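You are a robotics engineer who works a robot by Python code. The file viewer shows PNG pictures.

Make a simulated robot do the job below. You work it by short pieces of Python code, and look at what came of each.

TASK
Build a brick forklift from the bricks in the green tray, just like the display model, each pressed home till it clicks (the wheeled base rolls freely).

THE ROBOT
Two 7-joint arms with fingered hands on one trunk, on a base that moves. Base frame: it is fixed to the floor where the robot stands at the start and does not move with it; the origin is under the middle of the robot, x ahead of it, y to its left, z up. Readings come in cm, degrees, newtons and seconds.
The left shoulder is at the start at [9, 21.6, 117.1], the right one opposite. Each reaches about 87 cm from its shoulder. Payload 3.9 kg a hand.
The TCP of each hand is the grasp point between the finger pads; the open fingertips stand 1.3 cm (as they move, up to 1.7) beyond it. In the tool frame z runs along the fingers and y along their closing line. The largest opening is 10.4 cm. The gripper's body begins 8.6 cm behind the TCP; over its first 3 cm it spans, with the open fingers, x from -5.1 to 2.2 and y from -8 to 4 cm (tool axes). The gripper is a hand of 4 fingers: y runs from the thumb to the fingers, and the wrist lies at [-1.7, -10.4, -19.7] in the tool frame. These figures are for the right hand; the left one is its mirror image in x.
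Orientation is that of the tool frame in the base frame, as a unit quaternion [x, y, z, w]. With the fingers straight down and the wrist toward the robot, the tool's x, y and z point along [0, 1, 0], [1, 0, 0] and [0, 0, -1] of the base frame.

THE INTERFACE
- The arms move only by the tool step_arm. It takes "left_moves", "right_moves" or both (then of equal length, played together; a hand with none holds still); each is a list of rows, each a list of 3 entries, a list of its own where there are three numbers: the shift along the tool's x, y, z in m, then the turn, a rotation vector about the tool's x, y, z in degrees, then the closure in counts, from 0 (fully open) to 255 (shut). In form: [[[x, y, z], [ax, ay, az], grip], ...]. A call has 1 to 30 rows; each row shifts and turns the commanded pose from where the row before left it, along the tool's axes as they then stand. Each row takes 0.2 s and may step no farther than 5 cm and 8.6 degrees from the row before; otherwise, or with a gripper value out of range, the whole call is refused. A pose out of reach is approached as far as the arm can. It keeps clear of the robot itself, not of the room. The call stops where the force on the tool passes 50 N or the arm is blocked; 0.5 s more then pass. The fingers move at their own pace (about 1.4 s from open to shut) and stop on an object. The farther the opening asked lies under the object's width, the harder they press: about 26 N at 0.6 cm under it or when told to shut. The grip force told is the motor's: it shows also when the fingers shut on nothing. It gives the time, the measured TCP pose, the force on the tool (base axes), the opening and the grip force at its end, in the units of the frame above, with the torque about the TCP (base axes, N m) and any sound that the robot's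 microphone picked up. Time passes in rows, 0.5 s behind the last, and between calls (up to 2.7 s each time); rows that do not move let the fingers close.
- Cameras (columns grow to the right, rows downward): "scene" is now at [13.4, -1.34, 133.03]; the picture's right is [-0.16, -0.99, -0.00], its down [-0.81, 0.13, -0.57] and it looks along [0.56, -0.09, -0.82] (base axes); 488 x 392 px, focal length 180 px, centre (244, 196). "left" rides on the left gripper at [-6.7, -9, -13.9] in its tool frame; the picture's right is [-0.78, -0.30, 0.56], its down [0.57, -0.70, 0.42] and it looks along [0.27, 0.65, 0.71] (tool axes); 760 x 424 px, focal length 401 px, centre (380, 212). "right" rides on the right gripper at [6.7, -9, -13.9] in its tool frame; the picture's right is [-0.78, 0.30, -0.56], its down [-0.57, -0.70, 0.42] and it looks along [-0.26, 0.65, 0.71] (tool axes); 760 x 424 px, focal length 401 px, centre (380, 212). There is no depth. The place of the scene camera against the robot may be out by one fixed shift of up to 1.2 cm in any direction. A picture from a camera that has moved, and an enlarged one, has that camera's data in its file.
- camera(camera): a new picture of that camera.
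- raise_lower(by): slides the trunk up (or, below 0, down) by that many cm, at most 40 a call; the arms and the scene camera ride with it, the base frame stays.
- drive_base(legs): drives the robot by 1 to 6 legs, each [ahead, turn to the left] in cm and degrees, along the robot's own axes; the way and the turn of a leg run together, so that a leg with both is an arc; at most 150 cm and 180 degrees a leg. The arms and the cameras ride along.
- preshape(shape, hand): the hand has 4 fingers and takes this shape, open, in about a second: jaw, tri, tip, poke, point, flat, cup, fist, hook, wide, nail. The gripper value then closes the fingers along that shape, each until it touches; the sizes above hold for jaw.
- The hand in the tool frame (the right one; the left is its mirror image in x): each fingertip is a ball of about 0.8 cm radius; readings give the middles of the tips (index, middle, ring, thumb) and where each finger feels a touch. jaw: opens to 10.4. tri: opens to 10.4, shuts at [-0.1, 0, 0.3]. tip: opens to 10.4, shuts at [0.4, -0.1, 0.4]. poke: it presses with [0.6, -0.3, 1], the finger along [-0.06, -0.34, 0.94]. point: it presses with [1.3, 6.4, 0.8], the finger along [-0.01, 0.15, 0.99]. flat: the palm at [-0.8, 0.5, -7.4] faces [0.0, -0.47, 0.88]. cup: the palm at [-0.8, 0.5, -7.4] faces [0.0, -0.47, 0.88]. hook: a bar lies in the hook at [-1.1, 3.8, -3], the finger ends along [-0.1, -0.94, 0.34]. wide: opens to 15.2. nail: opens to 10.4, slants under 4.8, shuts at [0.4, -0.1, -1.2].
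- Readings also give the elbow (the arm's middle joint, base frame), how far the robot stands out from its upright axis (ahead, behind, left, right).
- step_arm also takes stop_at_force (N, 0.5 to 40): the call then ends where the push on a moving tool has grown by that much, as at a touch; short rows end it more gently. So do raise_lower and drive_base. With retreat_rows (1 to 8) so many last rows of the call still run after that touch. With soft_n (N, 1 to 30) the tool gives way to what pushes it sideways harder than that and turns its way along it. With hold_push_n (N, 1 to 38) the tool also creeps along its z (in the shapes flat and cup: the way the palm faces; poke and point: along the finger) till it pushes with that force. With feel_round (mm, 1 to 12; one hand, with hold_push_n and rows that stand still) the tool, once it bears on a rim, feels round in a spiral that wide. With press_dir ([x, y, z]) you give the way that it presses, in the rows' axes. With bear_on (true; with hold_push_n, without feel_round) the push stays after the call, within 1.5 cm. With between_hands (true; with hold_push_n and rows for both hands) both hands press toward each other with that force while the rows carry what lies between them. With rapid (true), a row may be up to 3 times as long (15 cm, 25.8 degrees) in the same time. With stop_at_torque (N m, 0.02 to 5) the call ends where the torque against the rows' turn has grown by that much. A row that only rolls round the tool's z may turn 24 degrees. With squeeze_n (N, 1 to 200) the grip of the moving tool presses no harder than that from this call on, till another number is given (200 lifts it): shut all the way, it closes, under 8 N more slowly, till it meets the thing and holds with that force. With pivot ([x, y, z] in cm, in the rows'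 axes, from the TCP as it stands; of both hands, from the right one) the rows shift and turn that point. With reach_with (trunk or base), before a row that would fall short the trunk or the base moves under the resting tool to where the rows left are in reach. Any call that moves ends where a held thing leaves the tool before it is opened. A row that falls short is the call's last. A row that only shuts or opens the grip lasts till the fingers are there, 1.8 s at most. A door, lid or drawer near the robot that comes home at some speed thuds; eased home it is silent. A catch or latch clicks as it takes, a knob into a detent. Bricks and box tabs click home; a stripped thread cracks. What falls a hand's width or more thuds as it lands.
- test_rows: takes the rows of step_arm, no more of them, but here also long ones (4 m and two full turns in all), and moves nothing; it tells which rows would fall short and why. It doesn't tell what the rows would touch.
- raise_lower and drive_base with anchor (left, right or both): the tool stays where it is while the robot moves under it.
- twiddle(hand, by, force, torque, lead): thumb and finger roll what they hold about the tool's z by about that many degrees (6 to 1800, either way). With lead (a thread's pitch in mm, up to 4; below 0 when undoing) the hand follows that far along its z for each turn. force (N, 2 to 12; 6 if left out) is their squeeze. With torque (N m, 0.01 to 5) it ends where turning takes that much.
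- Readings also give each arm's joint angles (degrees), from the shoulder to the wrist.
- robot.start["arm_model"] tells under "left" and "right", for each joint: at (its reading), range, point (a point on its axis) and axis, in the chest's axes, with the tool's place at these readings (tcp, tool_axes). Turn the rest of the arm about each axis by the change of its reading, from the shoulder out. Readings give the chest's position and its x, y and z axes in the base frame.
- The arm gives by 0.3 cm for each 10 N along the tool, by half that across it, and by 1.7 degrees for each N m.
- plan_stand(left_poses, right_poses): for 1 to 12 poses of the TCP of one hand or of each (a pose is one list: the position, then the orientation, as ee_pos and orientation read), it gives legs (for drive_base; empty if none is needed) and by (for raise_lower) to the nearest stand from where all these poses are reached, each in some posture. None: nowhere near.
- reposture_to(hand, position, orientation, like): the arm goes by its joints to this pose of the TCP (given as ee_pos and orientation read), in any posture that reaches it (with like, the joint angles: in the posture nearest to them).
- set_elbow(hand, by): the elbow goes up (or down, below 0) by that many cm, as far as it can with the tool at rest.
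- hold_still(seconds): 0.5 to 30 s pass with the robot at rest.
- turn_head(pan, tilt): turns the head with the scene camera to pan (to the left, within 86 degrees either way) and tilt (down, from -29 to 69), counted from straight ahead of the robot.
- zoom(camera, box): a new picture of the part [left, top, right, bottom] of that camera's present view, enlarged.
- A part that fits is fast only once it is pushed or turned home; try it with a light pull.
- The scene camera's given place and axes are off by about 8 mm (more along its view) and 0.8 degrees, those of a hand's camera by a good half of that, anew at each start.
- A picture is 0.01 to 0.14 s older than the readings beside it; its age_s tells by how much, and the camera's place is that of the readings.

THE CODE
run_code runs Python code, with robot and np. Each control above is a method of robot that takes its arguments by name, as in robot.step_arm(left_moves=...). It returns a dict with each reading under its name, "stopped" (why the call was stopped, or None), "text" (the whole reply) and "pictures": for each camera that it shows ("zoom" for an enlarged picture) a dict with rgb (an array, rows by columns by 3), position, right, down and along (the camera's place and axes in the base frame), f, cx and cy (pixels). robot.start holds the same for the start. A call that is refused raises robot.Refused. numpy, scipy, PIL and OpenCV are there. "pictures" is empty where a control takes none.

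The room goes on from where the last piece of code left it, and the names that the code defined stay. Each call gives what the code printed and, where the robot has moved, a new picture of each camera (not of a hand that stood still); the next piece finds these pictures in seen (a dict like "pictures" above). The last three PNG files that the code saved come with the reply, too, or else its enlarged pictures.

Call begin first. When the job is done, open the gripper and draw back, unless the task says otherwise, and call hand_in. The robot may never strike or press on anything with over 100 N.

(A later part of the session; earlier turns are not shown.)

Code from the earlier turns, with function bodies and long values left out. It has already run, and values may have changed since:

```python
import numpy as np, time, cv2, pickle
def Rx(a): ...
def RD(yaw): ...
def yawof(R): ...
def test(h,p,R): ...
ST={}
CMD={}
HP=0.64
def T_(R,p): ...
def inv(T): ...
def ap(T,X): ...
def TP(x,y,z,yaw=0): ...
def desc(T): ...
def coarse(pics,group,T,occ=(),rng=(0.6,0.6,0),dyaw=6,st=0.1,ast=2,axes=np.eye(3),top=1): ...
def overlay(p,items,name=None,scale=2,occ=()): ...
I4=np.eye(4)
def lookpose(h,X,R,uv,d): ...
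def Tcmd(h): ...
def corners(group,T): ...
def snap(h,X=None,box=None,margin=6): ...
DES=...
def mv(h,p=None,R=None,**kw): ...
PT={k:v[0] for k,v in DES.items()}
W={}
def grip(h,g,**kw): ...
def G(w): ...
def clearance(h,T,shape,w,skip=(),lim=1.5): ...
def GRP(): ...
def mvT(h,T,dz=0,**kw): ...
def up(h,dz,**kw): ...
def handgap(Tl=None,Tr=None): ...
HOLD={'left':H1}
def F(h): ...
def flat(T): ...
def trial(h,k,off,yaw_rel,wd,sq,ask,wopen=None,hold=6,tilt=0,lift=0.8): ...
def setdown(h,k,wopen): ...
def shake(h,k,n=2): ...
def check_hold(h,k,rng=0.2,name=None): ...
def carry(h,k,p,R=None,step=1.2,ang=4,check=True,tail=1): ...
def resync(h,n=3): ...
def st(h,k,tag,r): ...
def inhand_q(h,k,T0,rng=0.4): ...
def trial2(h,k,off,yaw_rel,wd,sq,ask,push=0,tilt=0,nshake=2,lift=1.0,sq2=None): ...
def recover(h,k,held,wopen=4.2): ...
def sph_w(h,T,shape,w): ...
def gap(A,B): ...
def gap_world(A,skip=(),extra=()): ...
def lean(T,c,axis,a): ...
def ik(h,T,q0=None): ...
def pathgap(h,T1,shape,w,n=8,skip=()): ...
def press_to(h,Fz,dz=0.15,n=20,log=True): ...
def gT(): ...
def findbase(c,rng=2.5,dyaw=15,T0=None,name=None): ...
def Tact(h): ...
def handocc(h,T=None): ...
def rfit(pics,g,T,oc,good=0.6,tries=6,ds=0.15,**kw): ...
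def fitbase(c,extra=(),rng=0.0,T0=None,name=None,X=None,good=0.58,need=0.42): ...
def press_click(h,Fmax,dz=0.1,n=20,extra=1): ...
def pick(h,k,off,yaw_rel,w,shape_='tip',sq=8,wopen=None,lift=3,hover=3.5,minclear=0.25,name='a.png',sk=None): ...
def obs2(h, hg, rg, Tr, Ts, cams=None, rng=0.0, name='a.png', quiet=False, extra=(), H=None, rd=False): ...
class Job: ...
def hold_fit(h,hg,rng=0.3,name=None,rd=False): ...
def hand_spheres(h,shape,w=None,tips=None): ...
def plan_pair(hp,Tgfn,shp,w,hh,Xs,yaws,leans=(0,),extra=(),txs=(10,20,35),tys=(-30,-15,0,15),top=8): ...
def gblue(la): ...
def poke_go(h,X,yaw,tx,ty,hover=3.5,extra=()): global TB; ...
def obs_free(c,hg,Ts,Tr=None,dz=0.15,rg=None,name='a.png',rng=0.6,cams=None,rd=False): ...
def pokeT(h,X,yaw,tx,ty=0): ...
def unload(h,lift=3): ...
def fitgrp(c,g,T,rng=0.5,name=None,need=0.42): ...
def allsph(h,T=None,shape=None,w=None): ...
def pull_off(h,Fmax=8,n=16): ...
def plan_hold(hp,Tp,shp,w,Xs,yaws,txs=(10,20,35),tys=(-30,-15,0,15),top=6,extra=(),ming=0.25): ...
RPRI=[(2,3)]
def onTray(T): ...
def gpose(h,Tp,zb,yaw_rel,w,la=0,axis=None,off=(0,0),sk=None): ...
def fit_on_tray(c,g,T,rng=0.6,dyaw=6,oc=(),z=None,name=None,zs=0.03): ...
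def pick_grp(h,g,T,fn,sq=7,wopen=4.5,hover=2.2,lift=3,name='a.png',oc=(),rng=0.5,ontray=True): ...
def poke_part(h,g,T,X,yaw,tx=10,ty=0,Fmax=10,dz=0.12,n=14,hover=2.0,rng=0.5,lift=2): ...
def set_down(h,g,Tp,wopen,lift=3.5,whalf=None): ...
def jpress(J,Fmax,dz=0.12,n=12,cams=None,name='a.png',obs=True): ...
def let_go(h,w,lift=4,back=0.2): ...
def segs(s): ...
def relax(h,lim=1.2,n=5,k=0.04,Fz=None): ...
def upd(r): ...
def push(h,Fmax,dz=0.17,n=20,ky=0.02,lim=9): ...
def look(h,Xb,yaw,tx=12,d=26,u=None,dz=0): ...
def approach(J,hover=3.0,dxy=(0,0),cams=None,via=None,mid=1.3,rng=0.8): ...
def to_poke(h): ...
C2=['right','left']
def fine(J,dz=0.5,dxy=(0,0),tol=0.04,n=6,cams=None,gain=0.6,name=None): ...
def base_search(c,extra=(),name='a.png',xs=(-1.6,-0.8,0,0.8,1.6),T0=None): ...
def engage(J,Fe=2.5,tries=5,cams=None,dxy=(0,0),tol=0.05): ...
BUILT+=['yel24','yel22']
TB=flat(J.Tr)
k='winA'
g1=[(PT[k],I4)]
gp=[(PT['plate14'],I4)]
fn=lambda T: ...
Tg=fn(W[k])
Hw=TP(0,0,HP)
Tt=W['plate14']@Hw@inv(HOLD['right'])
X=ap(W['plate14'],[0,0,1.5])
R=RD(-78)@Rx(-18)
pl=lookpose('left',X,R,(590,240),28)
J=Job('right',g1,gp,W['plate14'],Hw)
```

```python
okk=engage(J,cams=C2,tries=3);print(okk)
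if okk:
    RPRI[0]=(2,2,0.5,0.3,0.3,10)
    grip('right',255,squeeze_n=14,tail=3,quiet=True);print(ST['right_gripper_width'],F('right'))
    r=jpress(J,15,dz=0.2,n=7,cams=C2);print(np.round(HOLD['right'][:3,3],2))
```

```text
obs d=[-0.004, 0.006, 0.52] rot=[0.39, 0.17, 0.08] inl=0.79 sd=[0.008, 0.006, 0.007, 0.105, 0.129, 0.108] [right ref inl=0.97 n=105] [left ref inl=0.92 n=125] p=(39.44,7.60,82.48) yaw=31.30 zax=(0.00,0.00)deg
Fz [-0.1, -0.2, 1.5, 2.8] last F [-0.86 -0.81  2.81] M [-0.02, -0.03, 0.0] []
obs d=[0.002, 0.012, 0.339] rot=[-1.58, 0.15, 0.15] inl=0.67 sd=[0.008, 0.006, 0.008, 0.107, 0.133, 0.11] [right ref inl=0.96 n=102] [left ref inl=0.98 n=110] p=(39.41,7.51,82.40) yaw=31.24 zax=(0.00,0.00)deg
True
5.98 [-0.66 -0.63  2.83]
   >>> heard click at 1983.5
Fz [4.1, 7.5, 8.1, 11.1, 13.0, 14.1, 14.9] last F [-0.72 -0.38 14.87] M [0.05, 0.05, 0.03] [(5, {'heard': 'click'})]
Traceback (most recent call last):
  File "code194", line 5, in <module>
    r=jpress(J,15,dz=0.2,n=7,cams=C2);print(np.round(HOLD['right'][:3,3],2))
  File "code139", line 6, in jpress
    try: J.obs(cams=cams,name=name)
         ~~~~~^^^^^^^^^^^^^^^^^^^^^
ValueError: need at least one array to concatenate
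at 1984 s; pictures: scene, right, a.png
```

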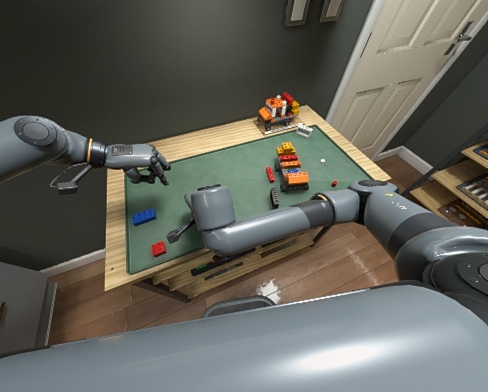

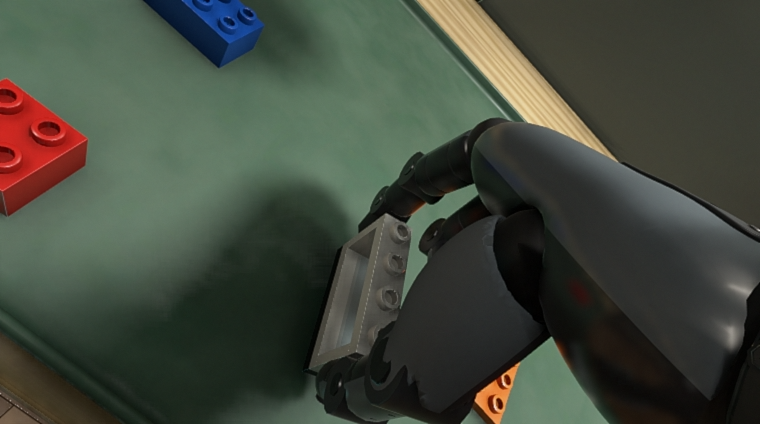

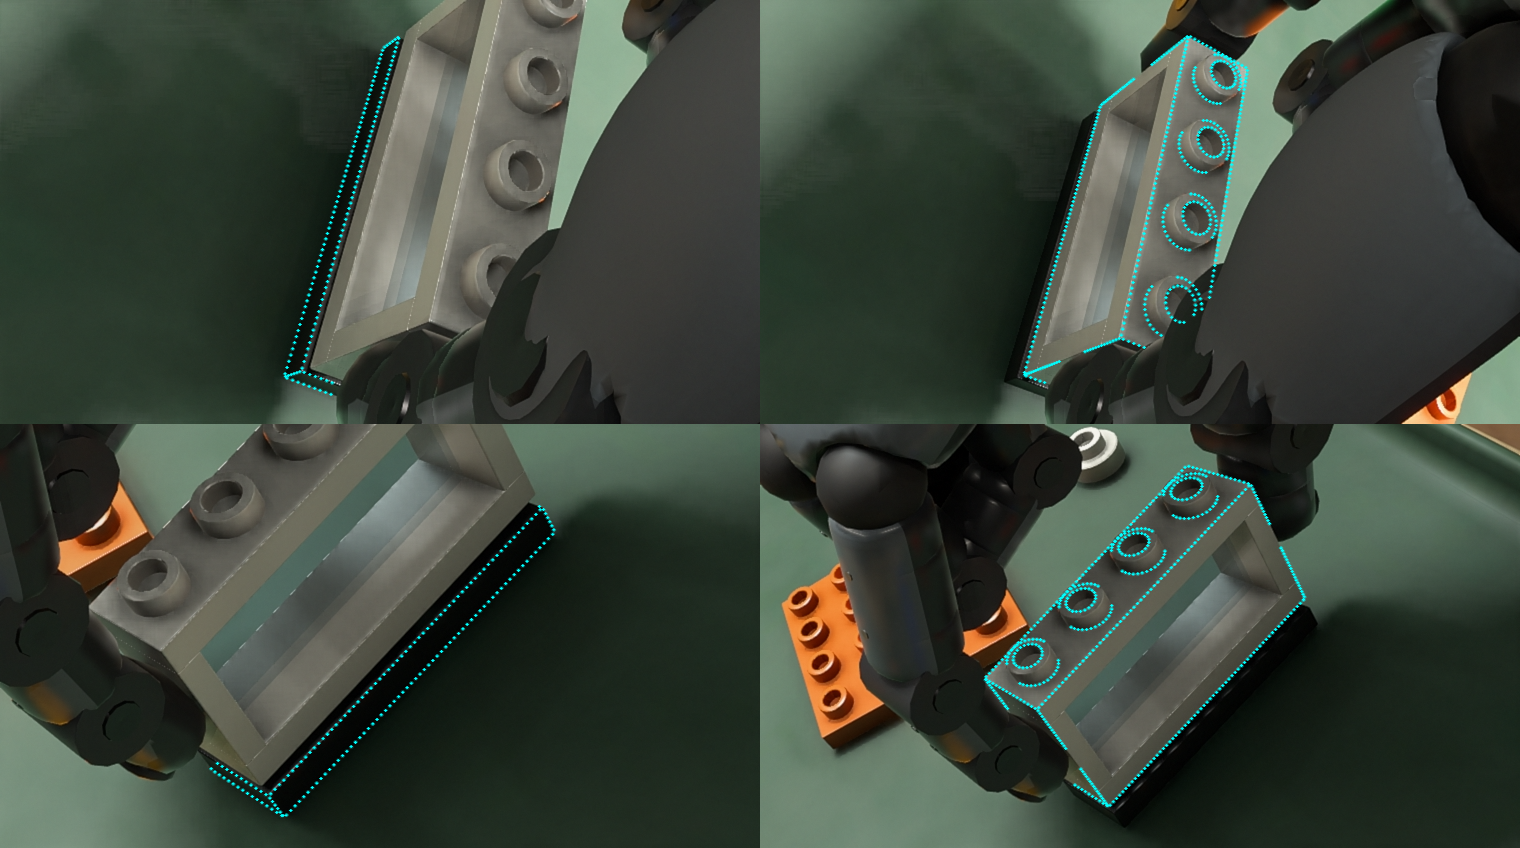

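```python
cw=[(PT['plate14'],I4),(PT['winA'],Hw)]
up('right',0.75,step=0.3,tail=2,quiet=True);print(F('right'))
grip('right',G(6.2),tail=2,quiet=True);grip('right',G(7.5),tail=3,quiet=True)
up('right',1.5,step=0.5,quiet=True)
Tp=TP(39.42,7.52,82.45,31.25)
pick_grp('right',cw,Tp,lambda T:gpose('right',T,2.9,0,6.34),sq=8,wopen=7.5,hover=1.5,rng=0.4,lift=10)
W.pop('plate14')
mv('left',[50,22,100],RD(-70),quiet=True)
RPRI[0]=(1,1,0.5,0.4,0.4,3)
J=Job('right',cw,GRP(),flat(TB),DES['plate14'][1])
T=J.target(0);print(np.round(T[:3,3],1),yawof(T[:3,:3]),clearance('right',T,'tip',7.5),ik('right',T)[1:],CMD['right'][0])
```

```text
[-0.54 -0.62  2.62]
tray fit p=(39.36,7.52,82.56) yaw=31.01 zax=(0.01,0.01)deg 0.85 561
tray fit p=(39.23,7.42,82.51) yaw=31.29 zax=(0.01,0.01)deg 0.82 543
closed w 5.87 gf 8.2 [-0.21 -0.06  0.07] [[1.01, 3.62, 0.42], [-0.13, -3.92, 0.24]]
hold p=(39.21,7.38,83.60) yaw=31.84 zax=(-0.04,0.09)deg tool [ 0.49 -0.09  3.16] 0.84 w 5.92
[ 50.5 -24.5  90.7] 79.86626587927793 {'slope': 0.93, 'tray': 7.1} (0.000660563839180468, 30.617310098666536) [39.48  6.97 95.76]
at 1999 s; pictures: scene, right, left, a.png
```

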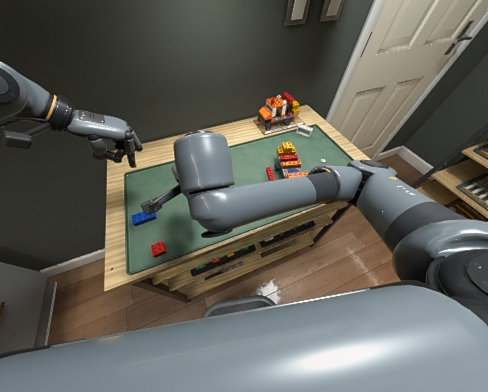

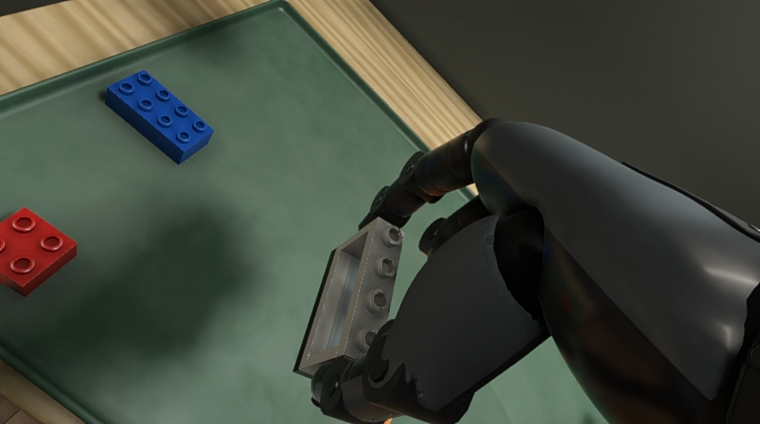

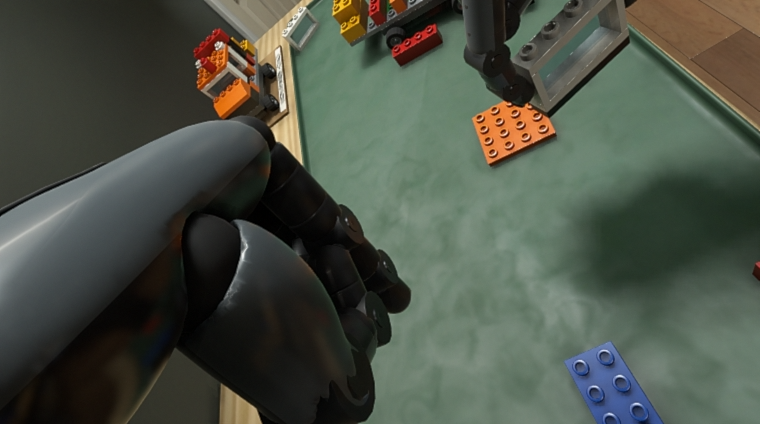

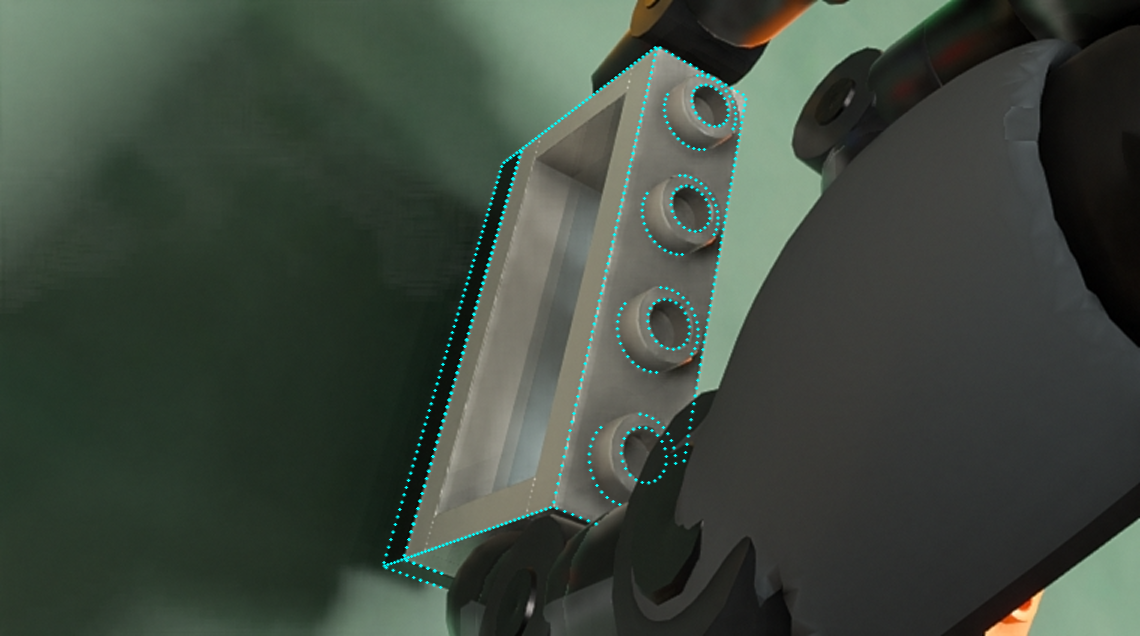

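```python
def approach(J,hover=3.0,dxy=(0,0),cams=None,via=None,mid=1.3,lookfn=None):
    global TB
    h=J.h;T=J.target(hover,dxy);z=max(CMD[h][0][2],T[2,3])
    if via is not None: mv(h,[*(T[:2,3]+via),z],T[:3,:3],step=2.5,ang=6,quiet=True)
    T2=T.copy();T2[2,3]=z;pg=pathgap(h,T2,ST[h+'_shape'],ST[h+'_gripper_width']);print('pathgap',pg);assert pg[0]>1.2 and pg[1]>0.5
    mv(h,T2[:3,3],T[:3,:3],step=2.5,ang=6,quiet=True)
    J.to(hover,dxy,step=1.0)
    if lookfn: lookfn()
    resync(h);hold_fit(h,J.hg,rd=J.rd)
    TB=flat(base_search(h,[(a,Tcmd(h)@HOLD[h]@b) for a,b in J.hg],name=None));J.Tr=TB.copy()
    J.obs(cams=cams)
    J.to(hover,dxy);J.obs(cams=cams)
    J.to(mid,np.array(dxy)*0.7,rot=np.abs(J.a).max()>0.7);J.obs(cams=cams,name='a.png')
def lookL(Xb,yaw=-70,tx=15,d=30,u=560):
    T=look('left',Xb,yaw,tx,d,u);print('look',np.round(T[:3,3],1),handgap(T,None));assert handgap(T,None)>2.5
    mvT('left',T,quiet=True,tail=2);resync('left')
approach(J,hover=3.2,dxy=(0.3,0),cams=C2,via=(0,14),lookfn=lambda:lookL([-1,0,3]))
```

```text
pathgap [25.61  4.97]
look [ 56.6 -14.2  99.9] 4.5
resync left [-0.06 -0.06  0.02] [-0.08 -0.26 -0.1 ]
resync right [-0.04  0.04  0.  ] [-0.08  0.03 -0.04]
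hold p=(50.24,-24.47,91.08) yaw=88.15 zax=(-0.18,-0.41)deg tool [ 0.48 -0.06  3.2 ] 0.81 w 6.09
base [0.83, 0.36, 0.35, 0.26, 0.22] p=(52.25,-24.51,85.65) yaw=-2.04 zax=(-0.05,0.11)deg
obs d=[0.372, -0.038, 3.531] rot=[0.6, 0.57, 0.33] inl=0.78 sd=[0.003, 0.009, 0.007, 0.15, 0.07, 0.069] [right ref inl=0.86 n=1086] [left ref inl=0.68 n=2721] p=(52.25,-24.51,85.65) yaw=-2.06 zax=(-0.02,0.11)deg
obs d=[0.353, 0.035, 3.201] rot=[0.07, 0.19, -0.22] inl=0.79 sd=[0.004, 0.009, 0.008, 0.154, 0.074, 0.072] [right ref inl=0.84 n=1070] [left ref inl=0.68 n=2667] p=(52.21,-24.55,85.65) yaw=-1.87 zax=(-0.15,0.17)deg
obs d=[0.244, -0.072, 1.31] rot=[-0.94, 0.12, -0.46] inl=0.79 sd=[0.004, 0.009, 0.007, 0.144, 0.07, 0.071] [right ref inl=0.85 n=921] [left ref inl=0.69 n=2546] p=(52.18,-24.48,85.61) yaw=-1.88 zax=(-0.08,0.18)deg
at 2014 s; pictures: scene, right, left, a.png
```

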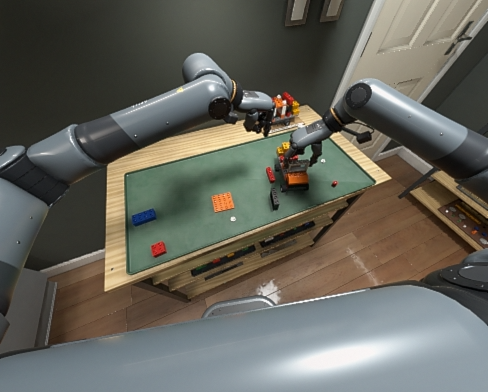

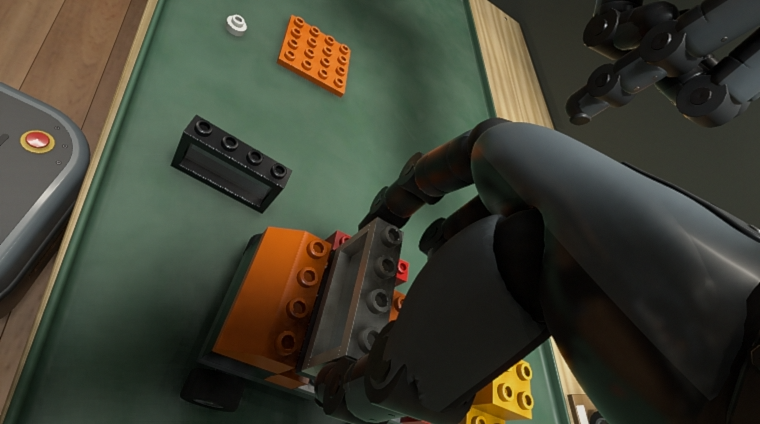

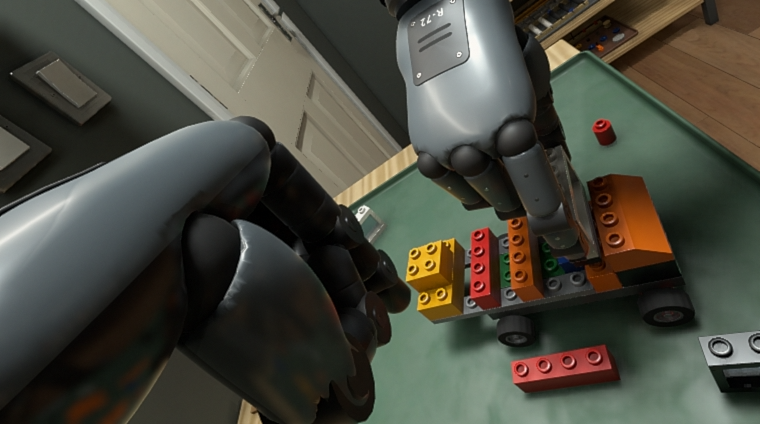

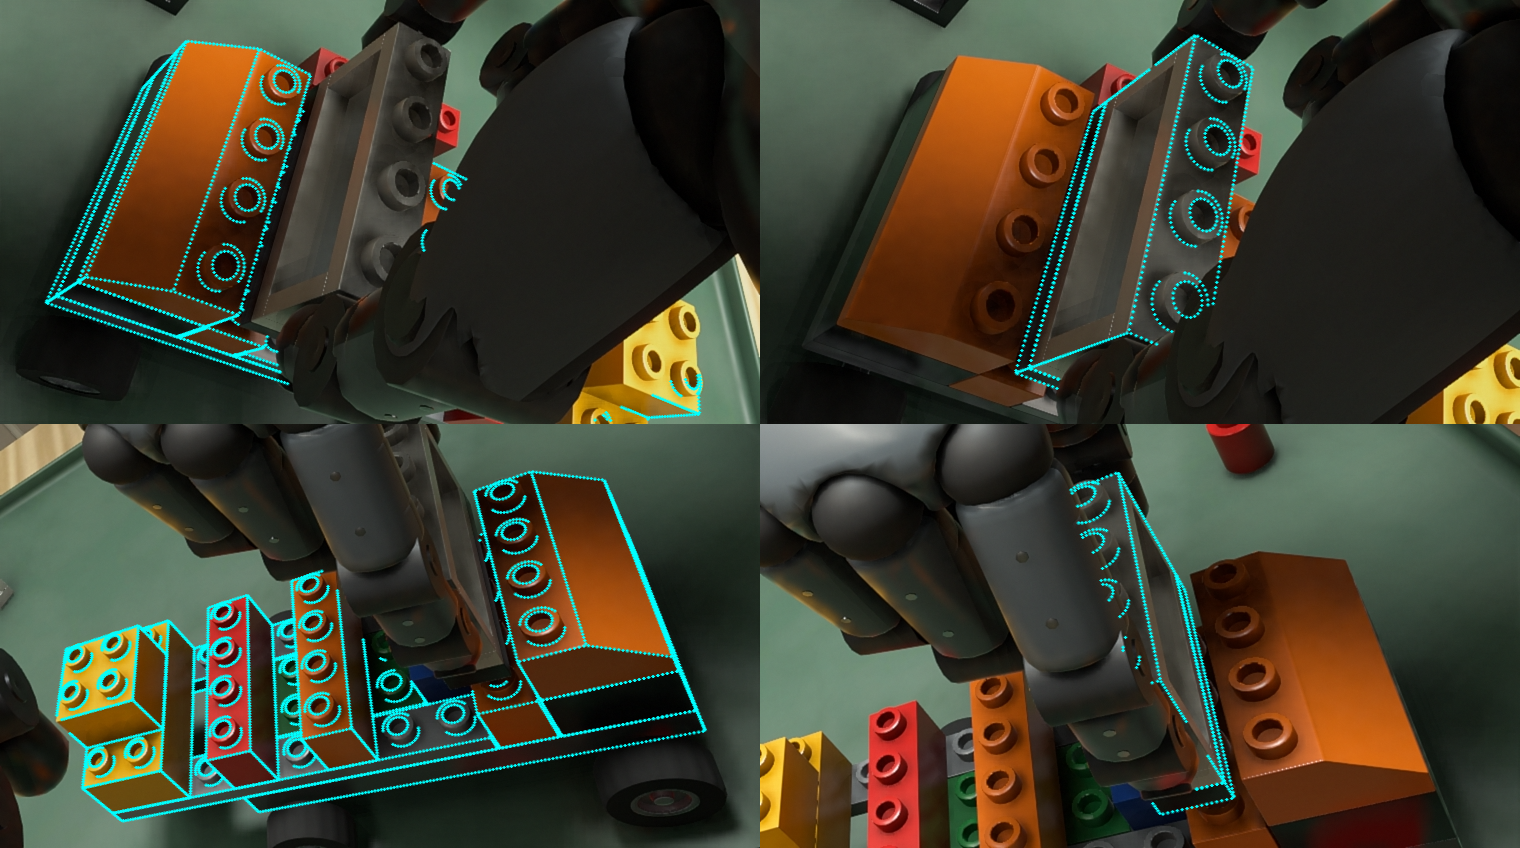

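```python
J.to(0.6,(0.08,0));J.obs(cams=C2)
okk=engage(J,cams=C2,tries=3,dxy=(0.01,0));print(okk)
if okk:
    grip('right',255,squeeze_n=15,tail=3,quiet=True);print(ST['right_gripper_width'],F('right'))
    r=jpress(J,16,dz=0.2,n=7,cams=C2);print(np.round(HOLD['right'][:3,3],2))
```

```text
obs d=[0.041, -0.036, 0.598] rot=[-0.43, 0.27, 0.16] inl=0.73 sd=[0.005, 0.01, 0.009, 0.164, 0.094, 0.084] [right ref inl=0.87 n=872] [left ref inl=0.68 n=2534] p=(52.21,-24.44,85.60) yaw=-1.98 zax=(-0.19,-0.18)deg
obs d=[0.049, -0.065, 0.572] rot=[-0.49, 0.43, 0.0] inl=0.73 sd=[0.005, 0.01, 0.009, 0.162, 0.093, 0.089] [right ref inl=0.87 n=881] [left ref inl=0.68 n=2526] p=(52.17,-24.39,85.55) yaw=-1.93 zax=(-0.19,-0.25)deg
obs d=[-0.02, 0.053, 0.438] rot=[-0.48, 0.36, 0.14] inl=0.7 sd=[0.011, 0.01, 0.01, 0.17, 0.167, 0.096] [right ref inl=0.88 n=866] [left ref inl=0.67 n=2520] p=(52.23,-24.47,85.61) yaw=-1.97 zax=(-0.21,-0.21)deg
obs d=[0.139, -0.005, 0.493] rot=[-0.65, -1.19, -0.91] inl=0.6 sd=[0.005, 0.012, 0.01, 0.18, 0.091, 0.104] [right ref inl=0.85 n=871] [left ref inl=0.69 n=2514] p=(52.15,-24.49,85.62) yaw=-1.99 zax=(-0.18,-0.22)deg
obs d=[0.045, -0.009, 0.467] rot=[-0.48, 1.0, -0.04] inl=0.74 sd=[0.005, 0.011, 0.009, 0.171, 0.092, 0.086] [right ref inl=0.89 n=871] [left ref inl=0.69 n=2532] p=(52.03,-24.48,85.61) yaw=-1.94 zax=(-0.16,-0.23)deg
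Fz [1.0, 1.3, 2.5, 3.3] last F [ 0.04 -0.39  3.28] M [-0.05, 0.01, 0.05] []
obs d=[0.187, -0.0, 0.315] rot=[-0.02, 2.27, 0.24] inl=0.58 sd=[0.005, 0.011, 0.01, 0.186, 0.108, 0.104] [right ref inl=0.85 n=874] [left ref inl=0.72 n=2444] p=(51.87,-24.49,85.47) yaw=-2.07 zax=(-0.13,0.15)deg
obs d=[0.181, 0.004, 0.321] rot=[0.12, 2.59, 0.11] inl=0.59 sd=[0.005, 0.011, 0.01, 0.195, 0.094, 0.113] [right ref inl=0.86 n=882] [left ref inl=0.71 n=2494] p=(51.89,-24.52,85.67) yaw=-2.08 zax=(-0.12,0.11)deg
obs d=[0.177, 0.006, 0.327] rot=[0.33, 1.81, 0.25] inl=0.57 sd=[0.004, 0.011, 0.009, 0.19, 0.092, 0.11] [right ref inl=0.82 n=877] [left ref inl=0.71 n=2515] p=(51.83,-24.51,85.71) yaw=-2.30 zax=(-0.08,0.15)deg
obs d=[0.173, -0.002, 0.348] rot=[0.46, 0.43, 0.43] inl=0.56 sd=[0.005, 0.011, 0.009, 0.185, 0.109, 0.104] [right ref inl=0.86 n=877] [left ref inl=0.68 n=2508] p=(51.69,-24.50,85.74) yaw=-2.28 zax=(0.96,0.17)deg
obs d=[0.177, -0.001, 0.359] rot=[0.48, -0.41, 0.33] inl=0.62 sd=[0.005, 0.01, 0.009, 0.172, 0.103, 0.103] [right ref inl=0.87 n=878] [left ref inl=0.66 n=2509] p=(51.56,-24.49,85.76) yaw=-2.46 zax=(1.53,0.16)deg
obs d=[0.176, 0.001, 0.362] rot=[0.57, -0.84, 0.27] inl=0.62 sd=[0.006, 0.011, 0.009, 0.172, 0.105, 0.104] [right ref inl=0.87 n=879] [left ref inl=0.66 n=2517] p=(51.45,-24.48,85.81) yaw=-2.39 zax=(1.87,0.18)deg
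Fz [-1.1, -0.7, -0.4, 1.6, 2.5, 2.7] last F [ 0.08 -0.3   2.7 ] M [-0.03, 0.01, 0.03] []
obs d=[0.237, -0.115, 0.434] rot=[0.06, 1.16, 0.45] inl=0.61 sd=[0.005, 0.011, 0.01, 0.175, 0.105, 0.102] [right ref inl=0.87 n=892] [left ref inl=0.72 n=2384] p=(51.47,-24.37,85.36) yaw=-2.06 zax=(0.01,0.13)deg
obs d=[0.168, 0.007, 0.366] rot=[0.24, 1.63, 0.49] inl=0.58 sd=[0.005, 0.011, 0.009, 0.179, 0.11, 0.109] [right ref inl=0.85 n=877] [left ref inl=0.72 n=2432] p=(51.54,-24.47,85.58) yaw=-1.97 zax=(-0.11,0.18)deg
obs d=[0.143, 0.001, 0.444] rot=[0.34, 2.14, 0.19] inl=0.6 sd=[0.004, 0.012, 0.01, 0.199, 0.095, 0.109] [right ref inl=0.87 n=876] [left ref inl=0.7 n=2438] p=(51.46,-24.47,85.56) yaw=-1.95 zax=(-0.08,0.22)deg
obs d=[0.139, -0.085, 0.428] rot=[0.42, 2.18, -0.44] inl=0.6 sd=[0.005, 0.011, 0.01, 0.175, 0.104, 0.111] [right ref inl=0.89 n=887] [left ref inl=0.7 n=2437] p=(51.37,-24.38,85.59) yaw=-1.96 zax=(-0.06,0.25)deg
obs d=[0.12, 0.006, 0.482] rot=[0.31, 1.51, 0.2] inl=0.65 sd=[0.004, 0.011, 0.01, 0.172, 0.097, 0.097] [right ref inl=0.87 n=874] [left ref inl=0.7 n=2422] p=(51.32,-24.42,85.55) yaw=-1.99 zax=(-0.09,0.22)deg
obs d=[0.126, 0.009, 0.473] rot=[0.35, 1.61, 0.27] inl=0.64 sd=[0.004, 0.011, 0.01, 0.176, 0.1, 0.098] [right ref inl=0.86 n=875] [left ref inl=0.7 n=2431] p=(51.25,-24.42,85.54) yaw=-1.97 zax=(-0.10,0.21)deg
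Fz [0.1, 0.2, 1.6, 2.5, 4.2] last F [-0.18 -0.35  4.25] M [-0.04, 0.0, 0.0] []
obs d=[0.195, 0.004, 0.314] rot=[0.23, 3.72, 0.25] inl=0.58 sd=[0.005, 0.011, 0.01, 0.186, 0.114, 0.11] [right ref inl=0.87 n=888] [left ref inl=0.69 n=2274] p=(51.09,-24.41,85.32) yaw=-1.95 zax=(-0.04,0.14)deg
False
at 2040 s; pictures: scene, right, a.png
```

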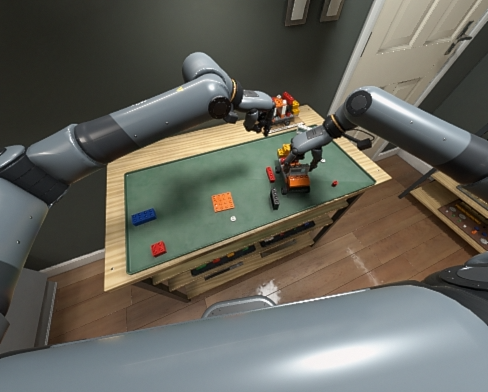

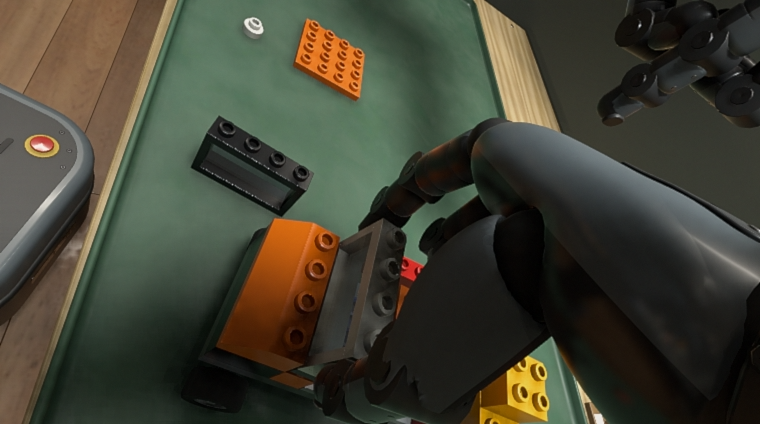

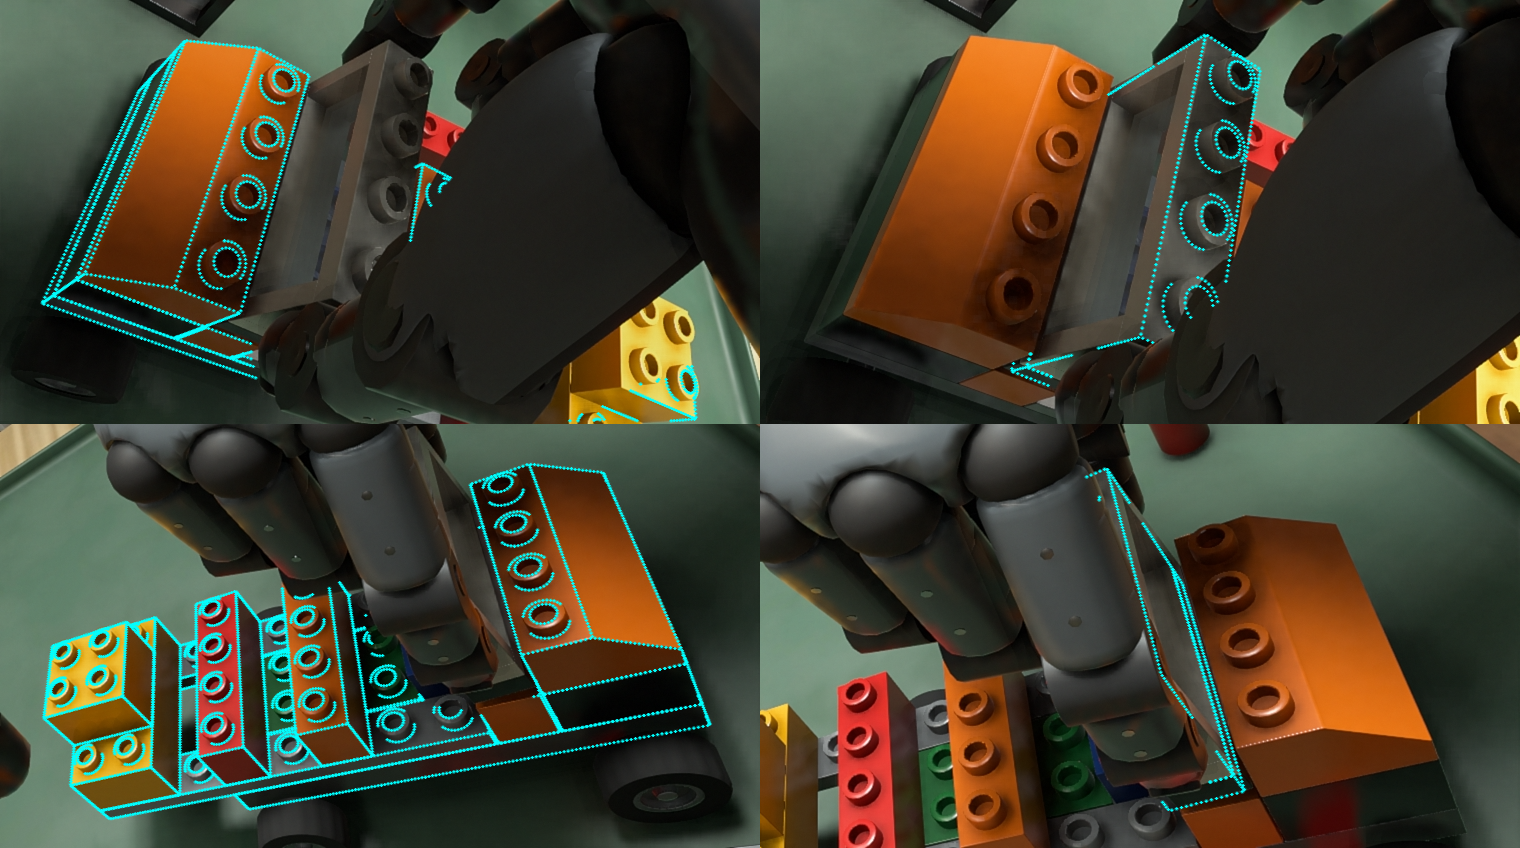

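```python
import inspect,os
import re
src={f:open(f).read() for f in sorted(os.listdir('.')) if f.startswith('lib')}
def show(name):
    for f in sorted(src,reverse=True):
        m=list(re.finditer(r'^(def|class) '+name+r'\b.*?(?=^\S)',src[f]+'\nX',flags=re.S|re.M))
        if m:
            print('#',f);print(m[-1].group(0));return
    print(name,'not in libs')
for n in ['Job','obs2','press_click','hold_fit','rfit','let_go','pick_grp','gpose','plan_hold','poke_go','pokeT','poke_part','to_poke','relax','unload','push','look','lookpose','lookL']: show(n)
```

```text
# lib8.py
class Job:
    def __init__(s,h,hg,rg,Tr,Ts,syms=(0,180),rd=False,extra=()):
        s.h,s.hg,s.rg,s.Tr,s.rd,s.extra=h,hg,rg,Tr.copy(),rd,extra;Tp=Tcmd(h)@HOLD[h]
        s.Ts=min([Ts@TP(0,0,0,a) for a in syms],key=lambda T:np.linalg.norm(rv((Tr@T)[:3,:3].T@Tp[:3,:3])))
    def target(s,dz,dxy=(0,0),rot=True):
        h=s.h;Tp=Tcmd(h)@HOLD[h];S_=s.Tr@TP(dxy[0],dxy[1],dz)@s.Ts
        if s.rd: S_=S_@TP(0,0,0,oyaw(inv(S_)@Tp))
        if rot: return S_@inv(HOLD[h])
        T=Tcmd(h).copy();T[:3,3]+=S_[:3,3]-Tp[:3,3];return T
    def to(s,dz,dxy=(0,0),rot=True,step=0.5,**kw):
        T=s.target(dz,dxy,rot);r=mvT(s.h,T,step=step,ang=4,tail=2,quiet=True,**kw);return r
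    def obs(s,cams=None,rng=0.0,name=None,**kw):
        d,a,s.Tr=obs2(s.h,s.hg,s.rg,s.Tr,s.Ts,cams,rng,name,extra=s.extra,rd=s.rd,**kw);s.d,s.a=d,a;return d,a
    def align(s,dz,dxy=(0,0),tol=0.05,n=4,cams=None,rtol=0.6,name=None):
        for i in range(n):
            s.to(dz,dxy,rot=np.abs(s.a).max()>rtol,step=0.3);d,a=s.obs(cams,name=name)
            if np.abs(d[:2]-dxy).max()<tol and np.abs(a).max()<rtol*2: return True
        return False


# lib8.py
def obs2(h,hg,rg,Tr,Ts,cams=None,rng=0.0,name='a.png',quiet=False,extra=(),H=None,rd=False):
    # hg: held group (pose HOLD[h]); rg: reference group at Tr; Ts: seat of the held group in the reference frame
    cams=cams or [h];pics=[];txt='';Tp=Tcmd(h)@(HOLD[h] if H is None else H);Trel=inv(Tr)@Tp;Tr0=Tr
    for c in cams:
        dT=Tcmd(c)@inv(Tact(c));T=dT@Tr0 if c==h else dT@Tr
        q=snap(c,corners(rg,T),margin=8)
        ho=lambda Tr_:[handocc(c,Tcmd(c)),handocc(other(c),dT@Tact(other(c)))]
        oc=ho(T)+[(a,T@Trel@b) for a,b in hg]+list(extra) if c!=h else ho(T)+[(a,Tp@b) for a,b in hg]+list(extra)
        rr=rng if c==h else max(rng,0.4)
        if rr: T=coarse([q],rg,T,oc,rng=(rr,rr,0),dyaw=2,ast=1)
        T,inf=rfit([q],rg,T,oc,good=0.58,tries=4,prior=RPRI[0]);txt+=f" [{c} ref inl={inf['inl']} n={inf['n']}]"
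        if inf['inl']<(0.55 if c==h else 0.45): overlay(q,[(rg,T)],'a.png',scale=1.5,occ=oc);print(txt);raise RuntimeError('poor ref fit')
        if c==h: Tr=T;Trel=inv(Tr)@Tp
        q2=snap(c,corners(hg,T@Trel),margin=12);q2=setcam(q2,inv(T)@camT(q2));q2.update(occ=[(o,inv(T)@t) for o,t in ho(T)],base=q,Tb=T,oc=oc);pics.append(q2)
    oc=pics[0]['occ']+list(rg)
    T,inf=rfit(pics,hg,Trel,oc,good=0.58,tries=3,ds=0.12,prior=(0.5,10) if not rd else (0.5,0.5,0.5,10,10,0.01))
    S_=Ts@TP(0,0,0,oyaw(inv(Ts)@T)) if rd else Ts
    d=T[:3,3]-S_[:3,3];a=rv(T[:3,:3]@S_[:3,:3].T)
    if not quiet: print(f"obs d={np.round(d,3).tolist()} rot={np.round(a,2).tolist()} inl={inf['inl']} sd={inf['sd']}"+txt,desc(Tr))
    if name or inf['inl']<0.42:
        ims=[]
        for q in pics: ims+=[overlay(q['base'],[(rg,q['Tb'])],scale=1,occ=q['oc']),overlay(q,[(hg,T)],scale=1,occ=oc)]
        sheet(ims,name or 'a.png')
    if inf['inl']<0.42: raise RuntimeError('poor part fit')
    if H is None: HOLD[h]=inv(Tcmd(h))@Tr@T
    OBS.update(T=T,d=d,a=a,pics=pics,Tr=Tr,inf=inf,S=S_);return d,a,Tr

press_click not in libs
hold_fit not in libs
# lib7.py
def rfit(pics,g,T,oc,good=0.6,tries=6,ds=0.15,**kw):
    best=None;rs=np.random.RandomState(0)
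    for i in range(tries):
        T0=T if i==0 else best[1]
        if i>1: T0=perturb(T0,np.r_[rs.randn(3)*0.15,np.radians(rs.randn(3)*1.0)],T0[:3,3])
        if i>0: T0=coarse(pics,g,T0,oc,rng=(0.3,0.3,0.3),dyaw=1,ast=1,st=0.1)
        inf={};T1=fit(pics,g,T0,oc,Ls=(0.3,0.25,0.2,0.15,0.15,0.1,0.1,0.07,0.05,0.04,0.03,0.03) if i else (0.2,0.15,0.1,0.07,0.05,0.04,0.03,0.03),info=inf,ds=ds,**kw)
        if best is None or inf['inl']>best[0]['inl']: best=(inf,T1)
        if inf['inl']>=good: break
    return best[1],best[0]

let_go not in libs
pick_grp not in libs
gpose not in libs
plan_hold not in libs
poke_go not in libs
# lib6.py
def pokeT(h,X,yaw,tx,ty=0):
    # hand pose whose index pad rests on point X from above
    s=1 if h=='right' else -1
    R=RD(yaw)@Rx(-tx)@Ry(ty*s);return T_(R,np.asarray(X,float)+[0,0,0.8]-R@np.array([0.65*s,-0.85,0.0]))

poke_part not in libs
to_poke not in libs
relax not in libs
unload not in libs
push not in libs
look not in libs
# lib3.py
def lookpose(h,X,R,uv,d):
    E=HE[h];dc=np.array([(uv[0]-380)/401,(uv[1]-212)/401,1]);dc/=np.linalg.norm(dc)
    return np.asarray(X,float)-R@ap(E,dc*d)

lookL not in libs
at 2040 s; pictures: none, as the robot has not moved
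```

View /tmp/a.png

```text
The path /tmp/a.png does not exist. Please provide a valid path.
```

```python
print(F('right'),ST['right_gripper_width'],desc(J.Tr))
from PIL import Image
ims=[]
for c in ['right','left']:
    Tr=Tcmd(c)@inv(Tact(c))@J.Tr
    q=snap(c,corners(cw,Tr@J.Ts),margin=25)
    ims.append(Image.fromarray(q['rgb']))
for i,im in enumerate(ims): im.save(['a.png','b.png'][i])
```

```text
[-0.18 -0.35  4.25] 5.9 p=(51.09,-24.41,85.32) yaw=-1.95 zax=(-0.04,0.14)deg
at 2040 s; pictures: a.png, b.png
```

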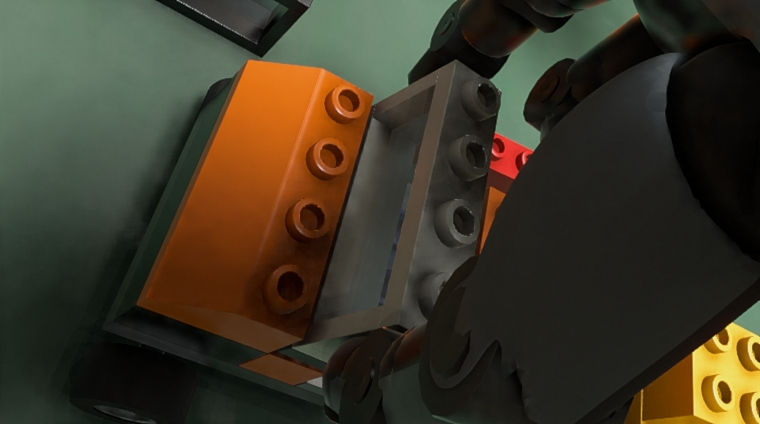

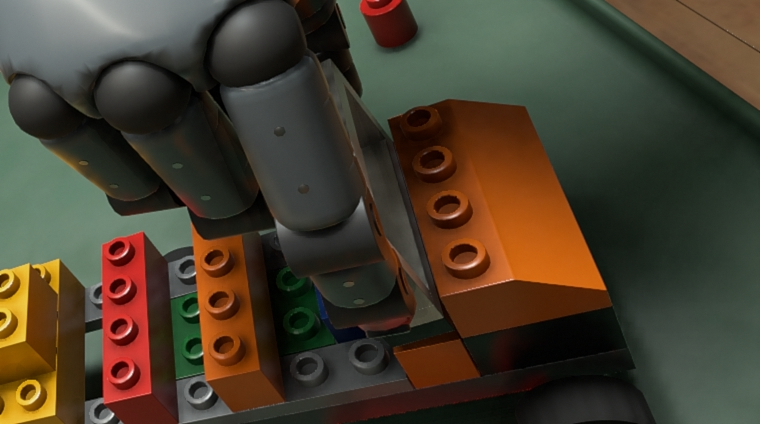

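```python
c='left'
Tr=Tcmd(c)@inv(Tact(c))@J.Tr
q=snap(c,corners(GRP(),Tr),margin=8)
oc=[handocc(c,Tcmd(c)),handocc('right',Tcmd(c)@inv(Tact(c))@Tact('right'))]+[(a,Tr@TP(0,0,0.3)@J.Ts@b) for a,b in cw]
T=coarse([q],GRP(),Tr,oc,rng=(0.5,0.5,0),dyaw=2,ast=1);T,inf=rfit([q],GRP(),T,oc,good=0.58,tries=4,prior=RPRI[0]);print(desc(T),inf['inl'])
pts=ap(T,np.array([[-3.6,3.2,0],[-1.2,3.2,0],[-3.6,3.2,3.5],[-1.2,3.2,3.5]]))
q2=snap(c,pts,margin=15)
Image.fromarray(q2['rgb']).save('a.png')
overlay(q2,[(cw,T@TP(0,0,0.31)@J.Ts)],'b.png',scale=1,occ=[])
```

```text
p=(51.11,-24.63,85.55) yaw=-2.26 zax=(-0.11,-0.03)deg 0.7
at 2040 s; pictures: a.png, b.png
```

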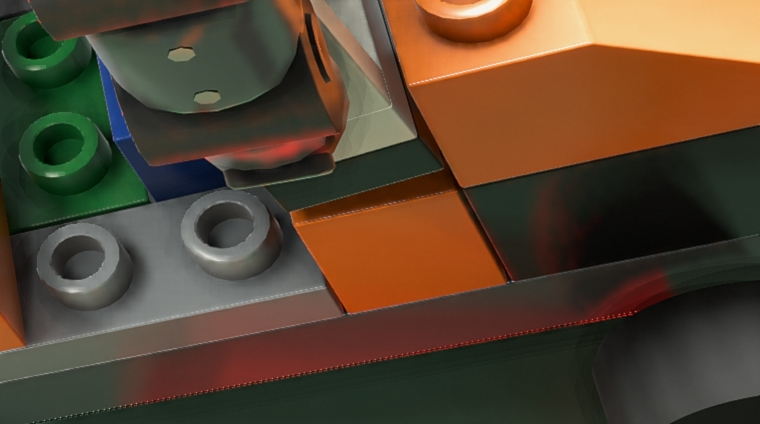

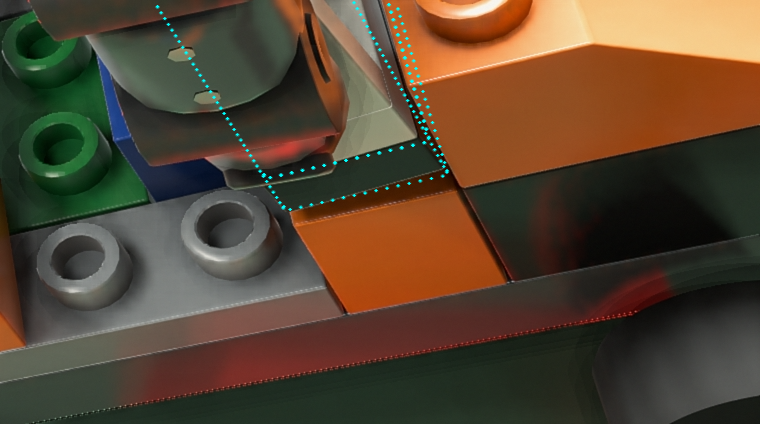

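```python
grip('right',255,squeeze_n=15,tail=3,quiet=True);print(ST['right_gripper_width'],F('right'))
r=jpress(J,16,dz=0.2,n=7,obs=False);print(r)
q2=snap('left',pts,margin=15);Image.fromarray(q2['rgb']).save('a.png')
```

```text
5.83 [ 0.02 -0.05  4.42]
   >>> heard click at 2045.2
Fz [7.6, 8.6, 10.6, 13.3, 11.9, 15.5] last F [-0.41 -1.05 15.46] M [-0.02, 0.06, 0.0] [(4, {'heard': 'click'})]
True
at 2046 s; pictures: scene, right, a.png
```

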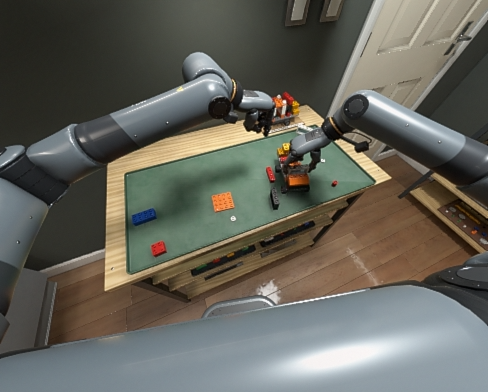

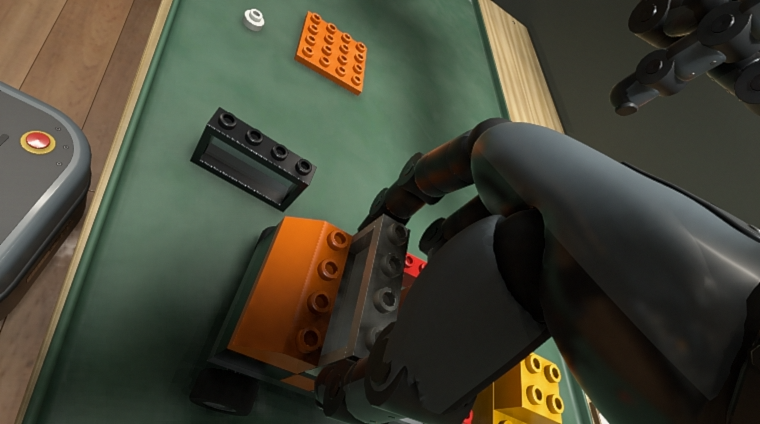

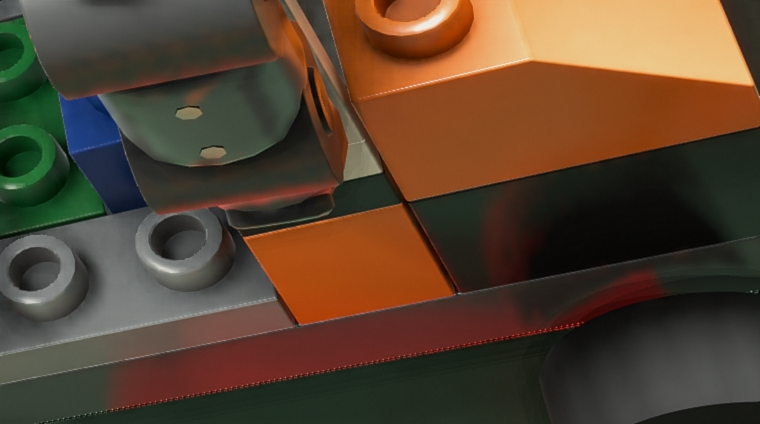

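```python
up('right',0.55,step=0.15,tail=3,quiet=True);print(F('right'))
let_go('right',6.34,lift=5,back=0.1)
BUILT+=['plate14','winA'];
for k in ['winA','plate14']: W.pop(k,None)
resync('right');TB=flat(base_search('right',T0=flat(J.Tr@TP(0,0,0.28))))
print(desc(TB));print({k:desc(v) for k,v in W.items()})
```

```text
[ 0.01 -0.07  5.35]
resync right [ 0.25 -0.16  0.11] [ 0.16 -0.04  0.06]
base [0.82, 0.35, 0.22, 0.22, 0.14] p=(51.66,-24.56,85.67) yaw=-1.90 zax=(-0.13,0.18)deg
p=(51.66,-24.56,85.67) yaw=-1.90 zax=(0.00,-0.00)deg
{'orangeA': 'p=(49.53,-8.49,82.36) yaw=-54.55 zax=(0.00,0.00)deg', 'green': 'p=(55.32,5.76,82.33) yaw=-166.13 zax=(0.00,0.00)deg', 'blue24': 'p=(43.29,24.89,82.40) yaw=-73.92 zax=(0.00,0.00)deg', 'red22': 'p=(32.36,19.23,82.40) yaw=-71.61 zax=(0.00,0.00)deg', 'roof': 'p=(45.74,0.40,82.40) yaw=-82.93 zax=(0.00,0.00)deg', 'lampA': 'p=(38.97,-2.30,82.40) yaw=0.76 zax=(0.00,0.00)deg', 'lampB': 'p=(58.99,-39.72,82.40) yaw=1.21 zax=(0.00,0.00)deg', 'redB': 'p=(54.71,-17.54,82.47) yaw=1.37 zax=(0.00,0.00)deg', 'winB': 'p=(76.15,-37.54,82.40) yaw=-128.60 zax=(0.00,0.00)deg', 'winK': 'p=(43.27,-16.20,82.64) yaw=-3.25 zax=(0.00,0.00)deg', 'beacon': 'p=(47.19,-38.93,82.40) yaw=1.21 zax=(0.00,0.00)deg'}
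at 2056 s; pictures: scene, right, a.png
```

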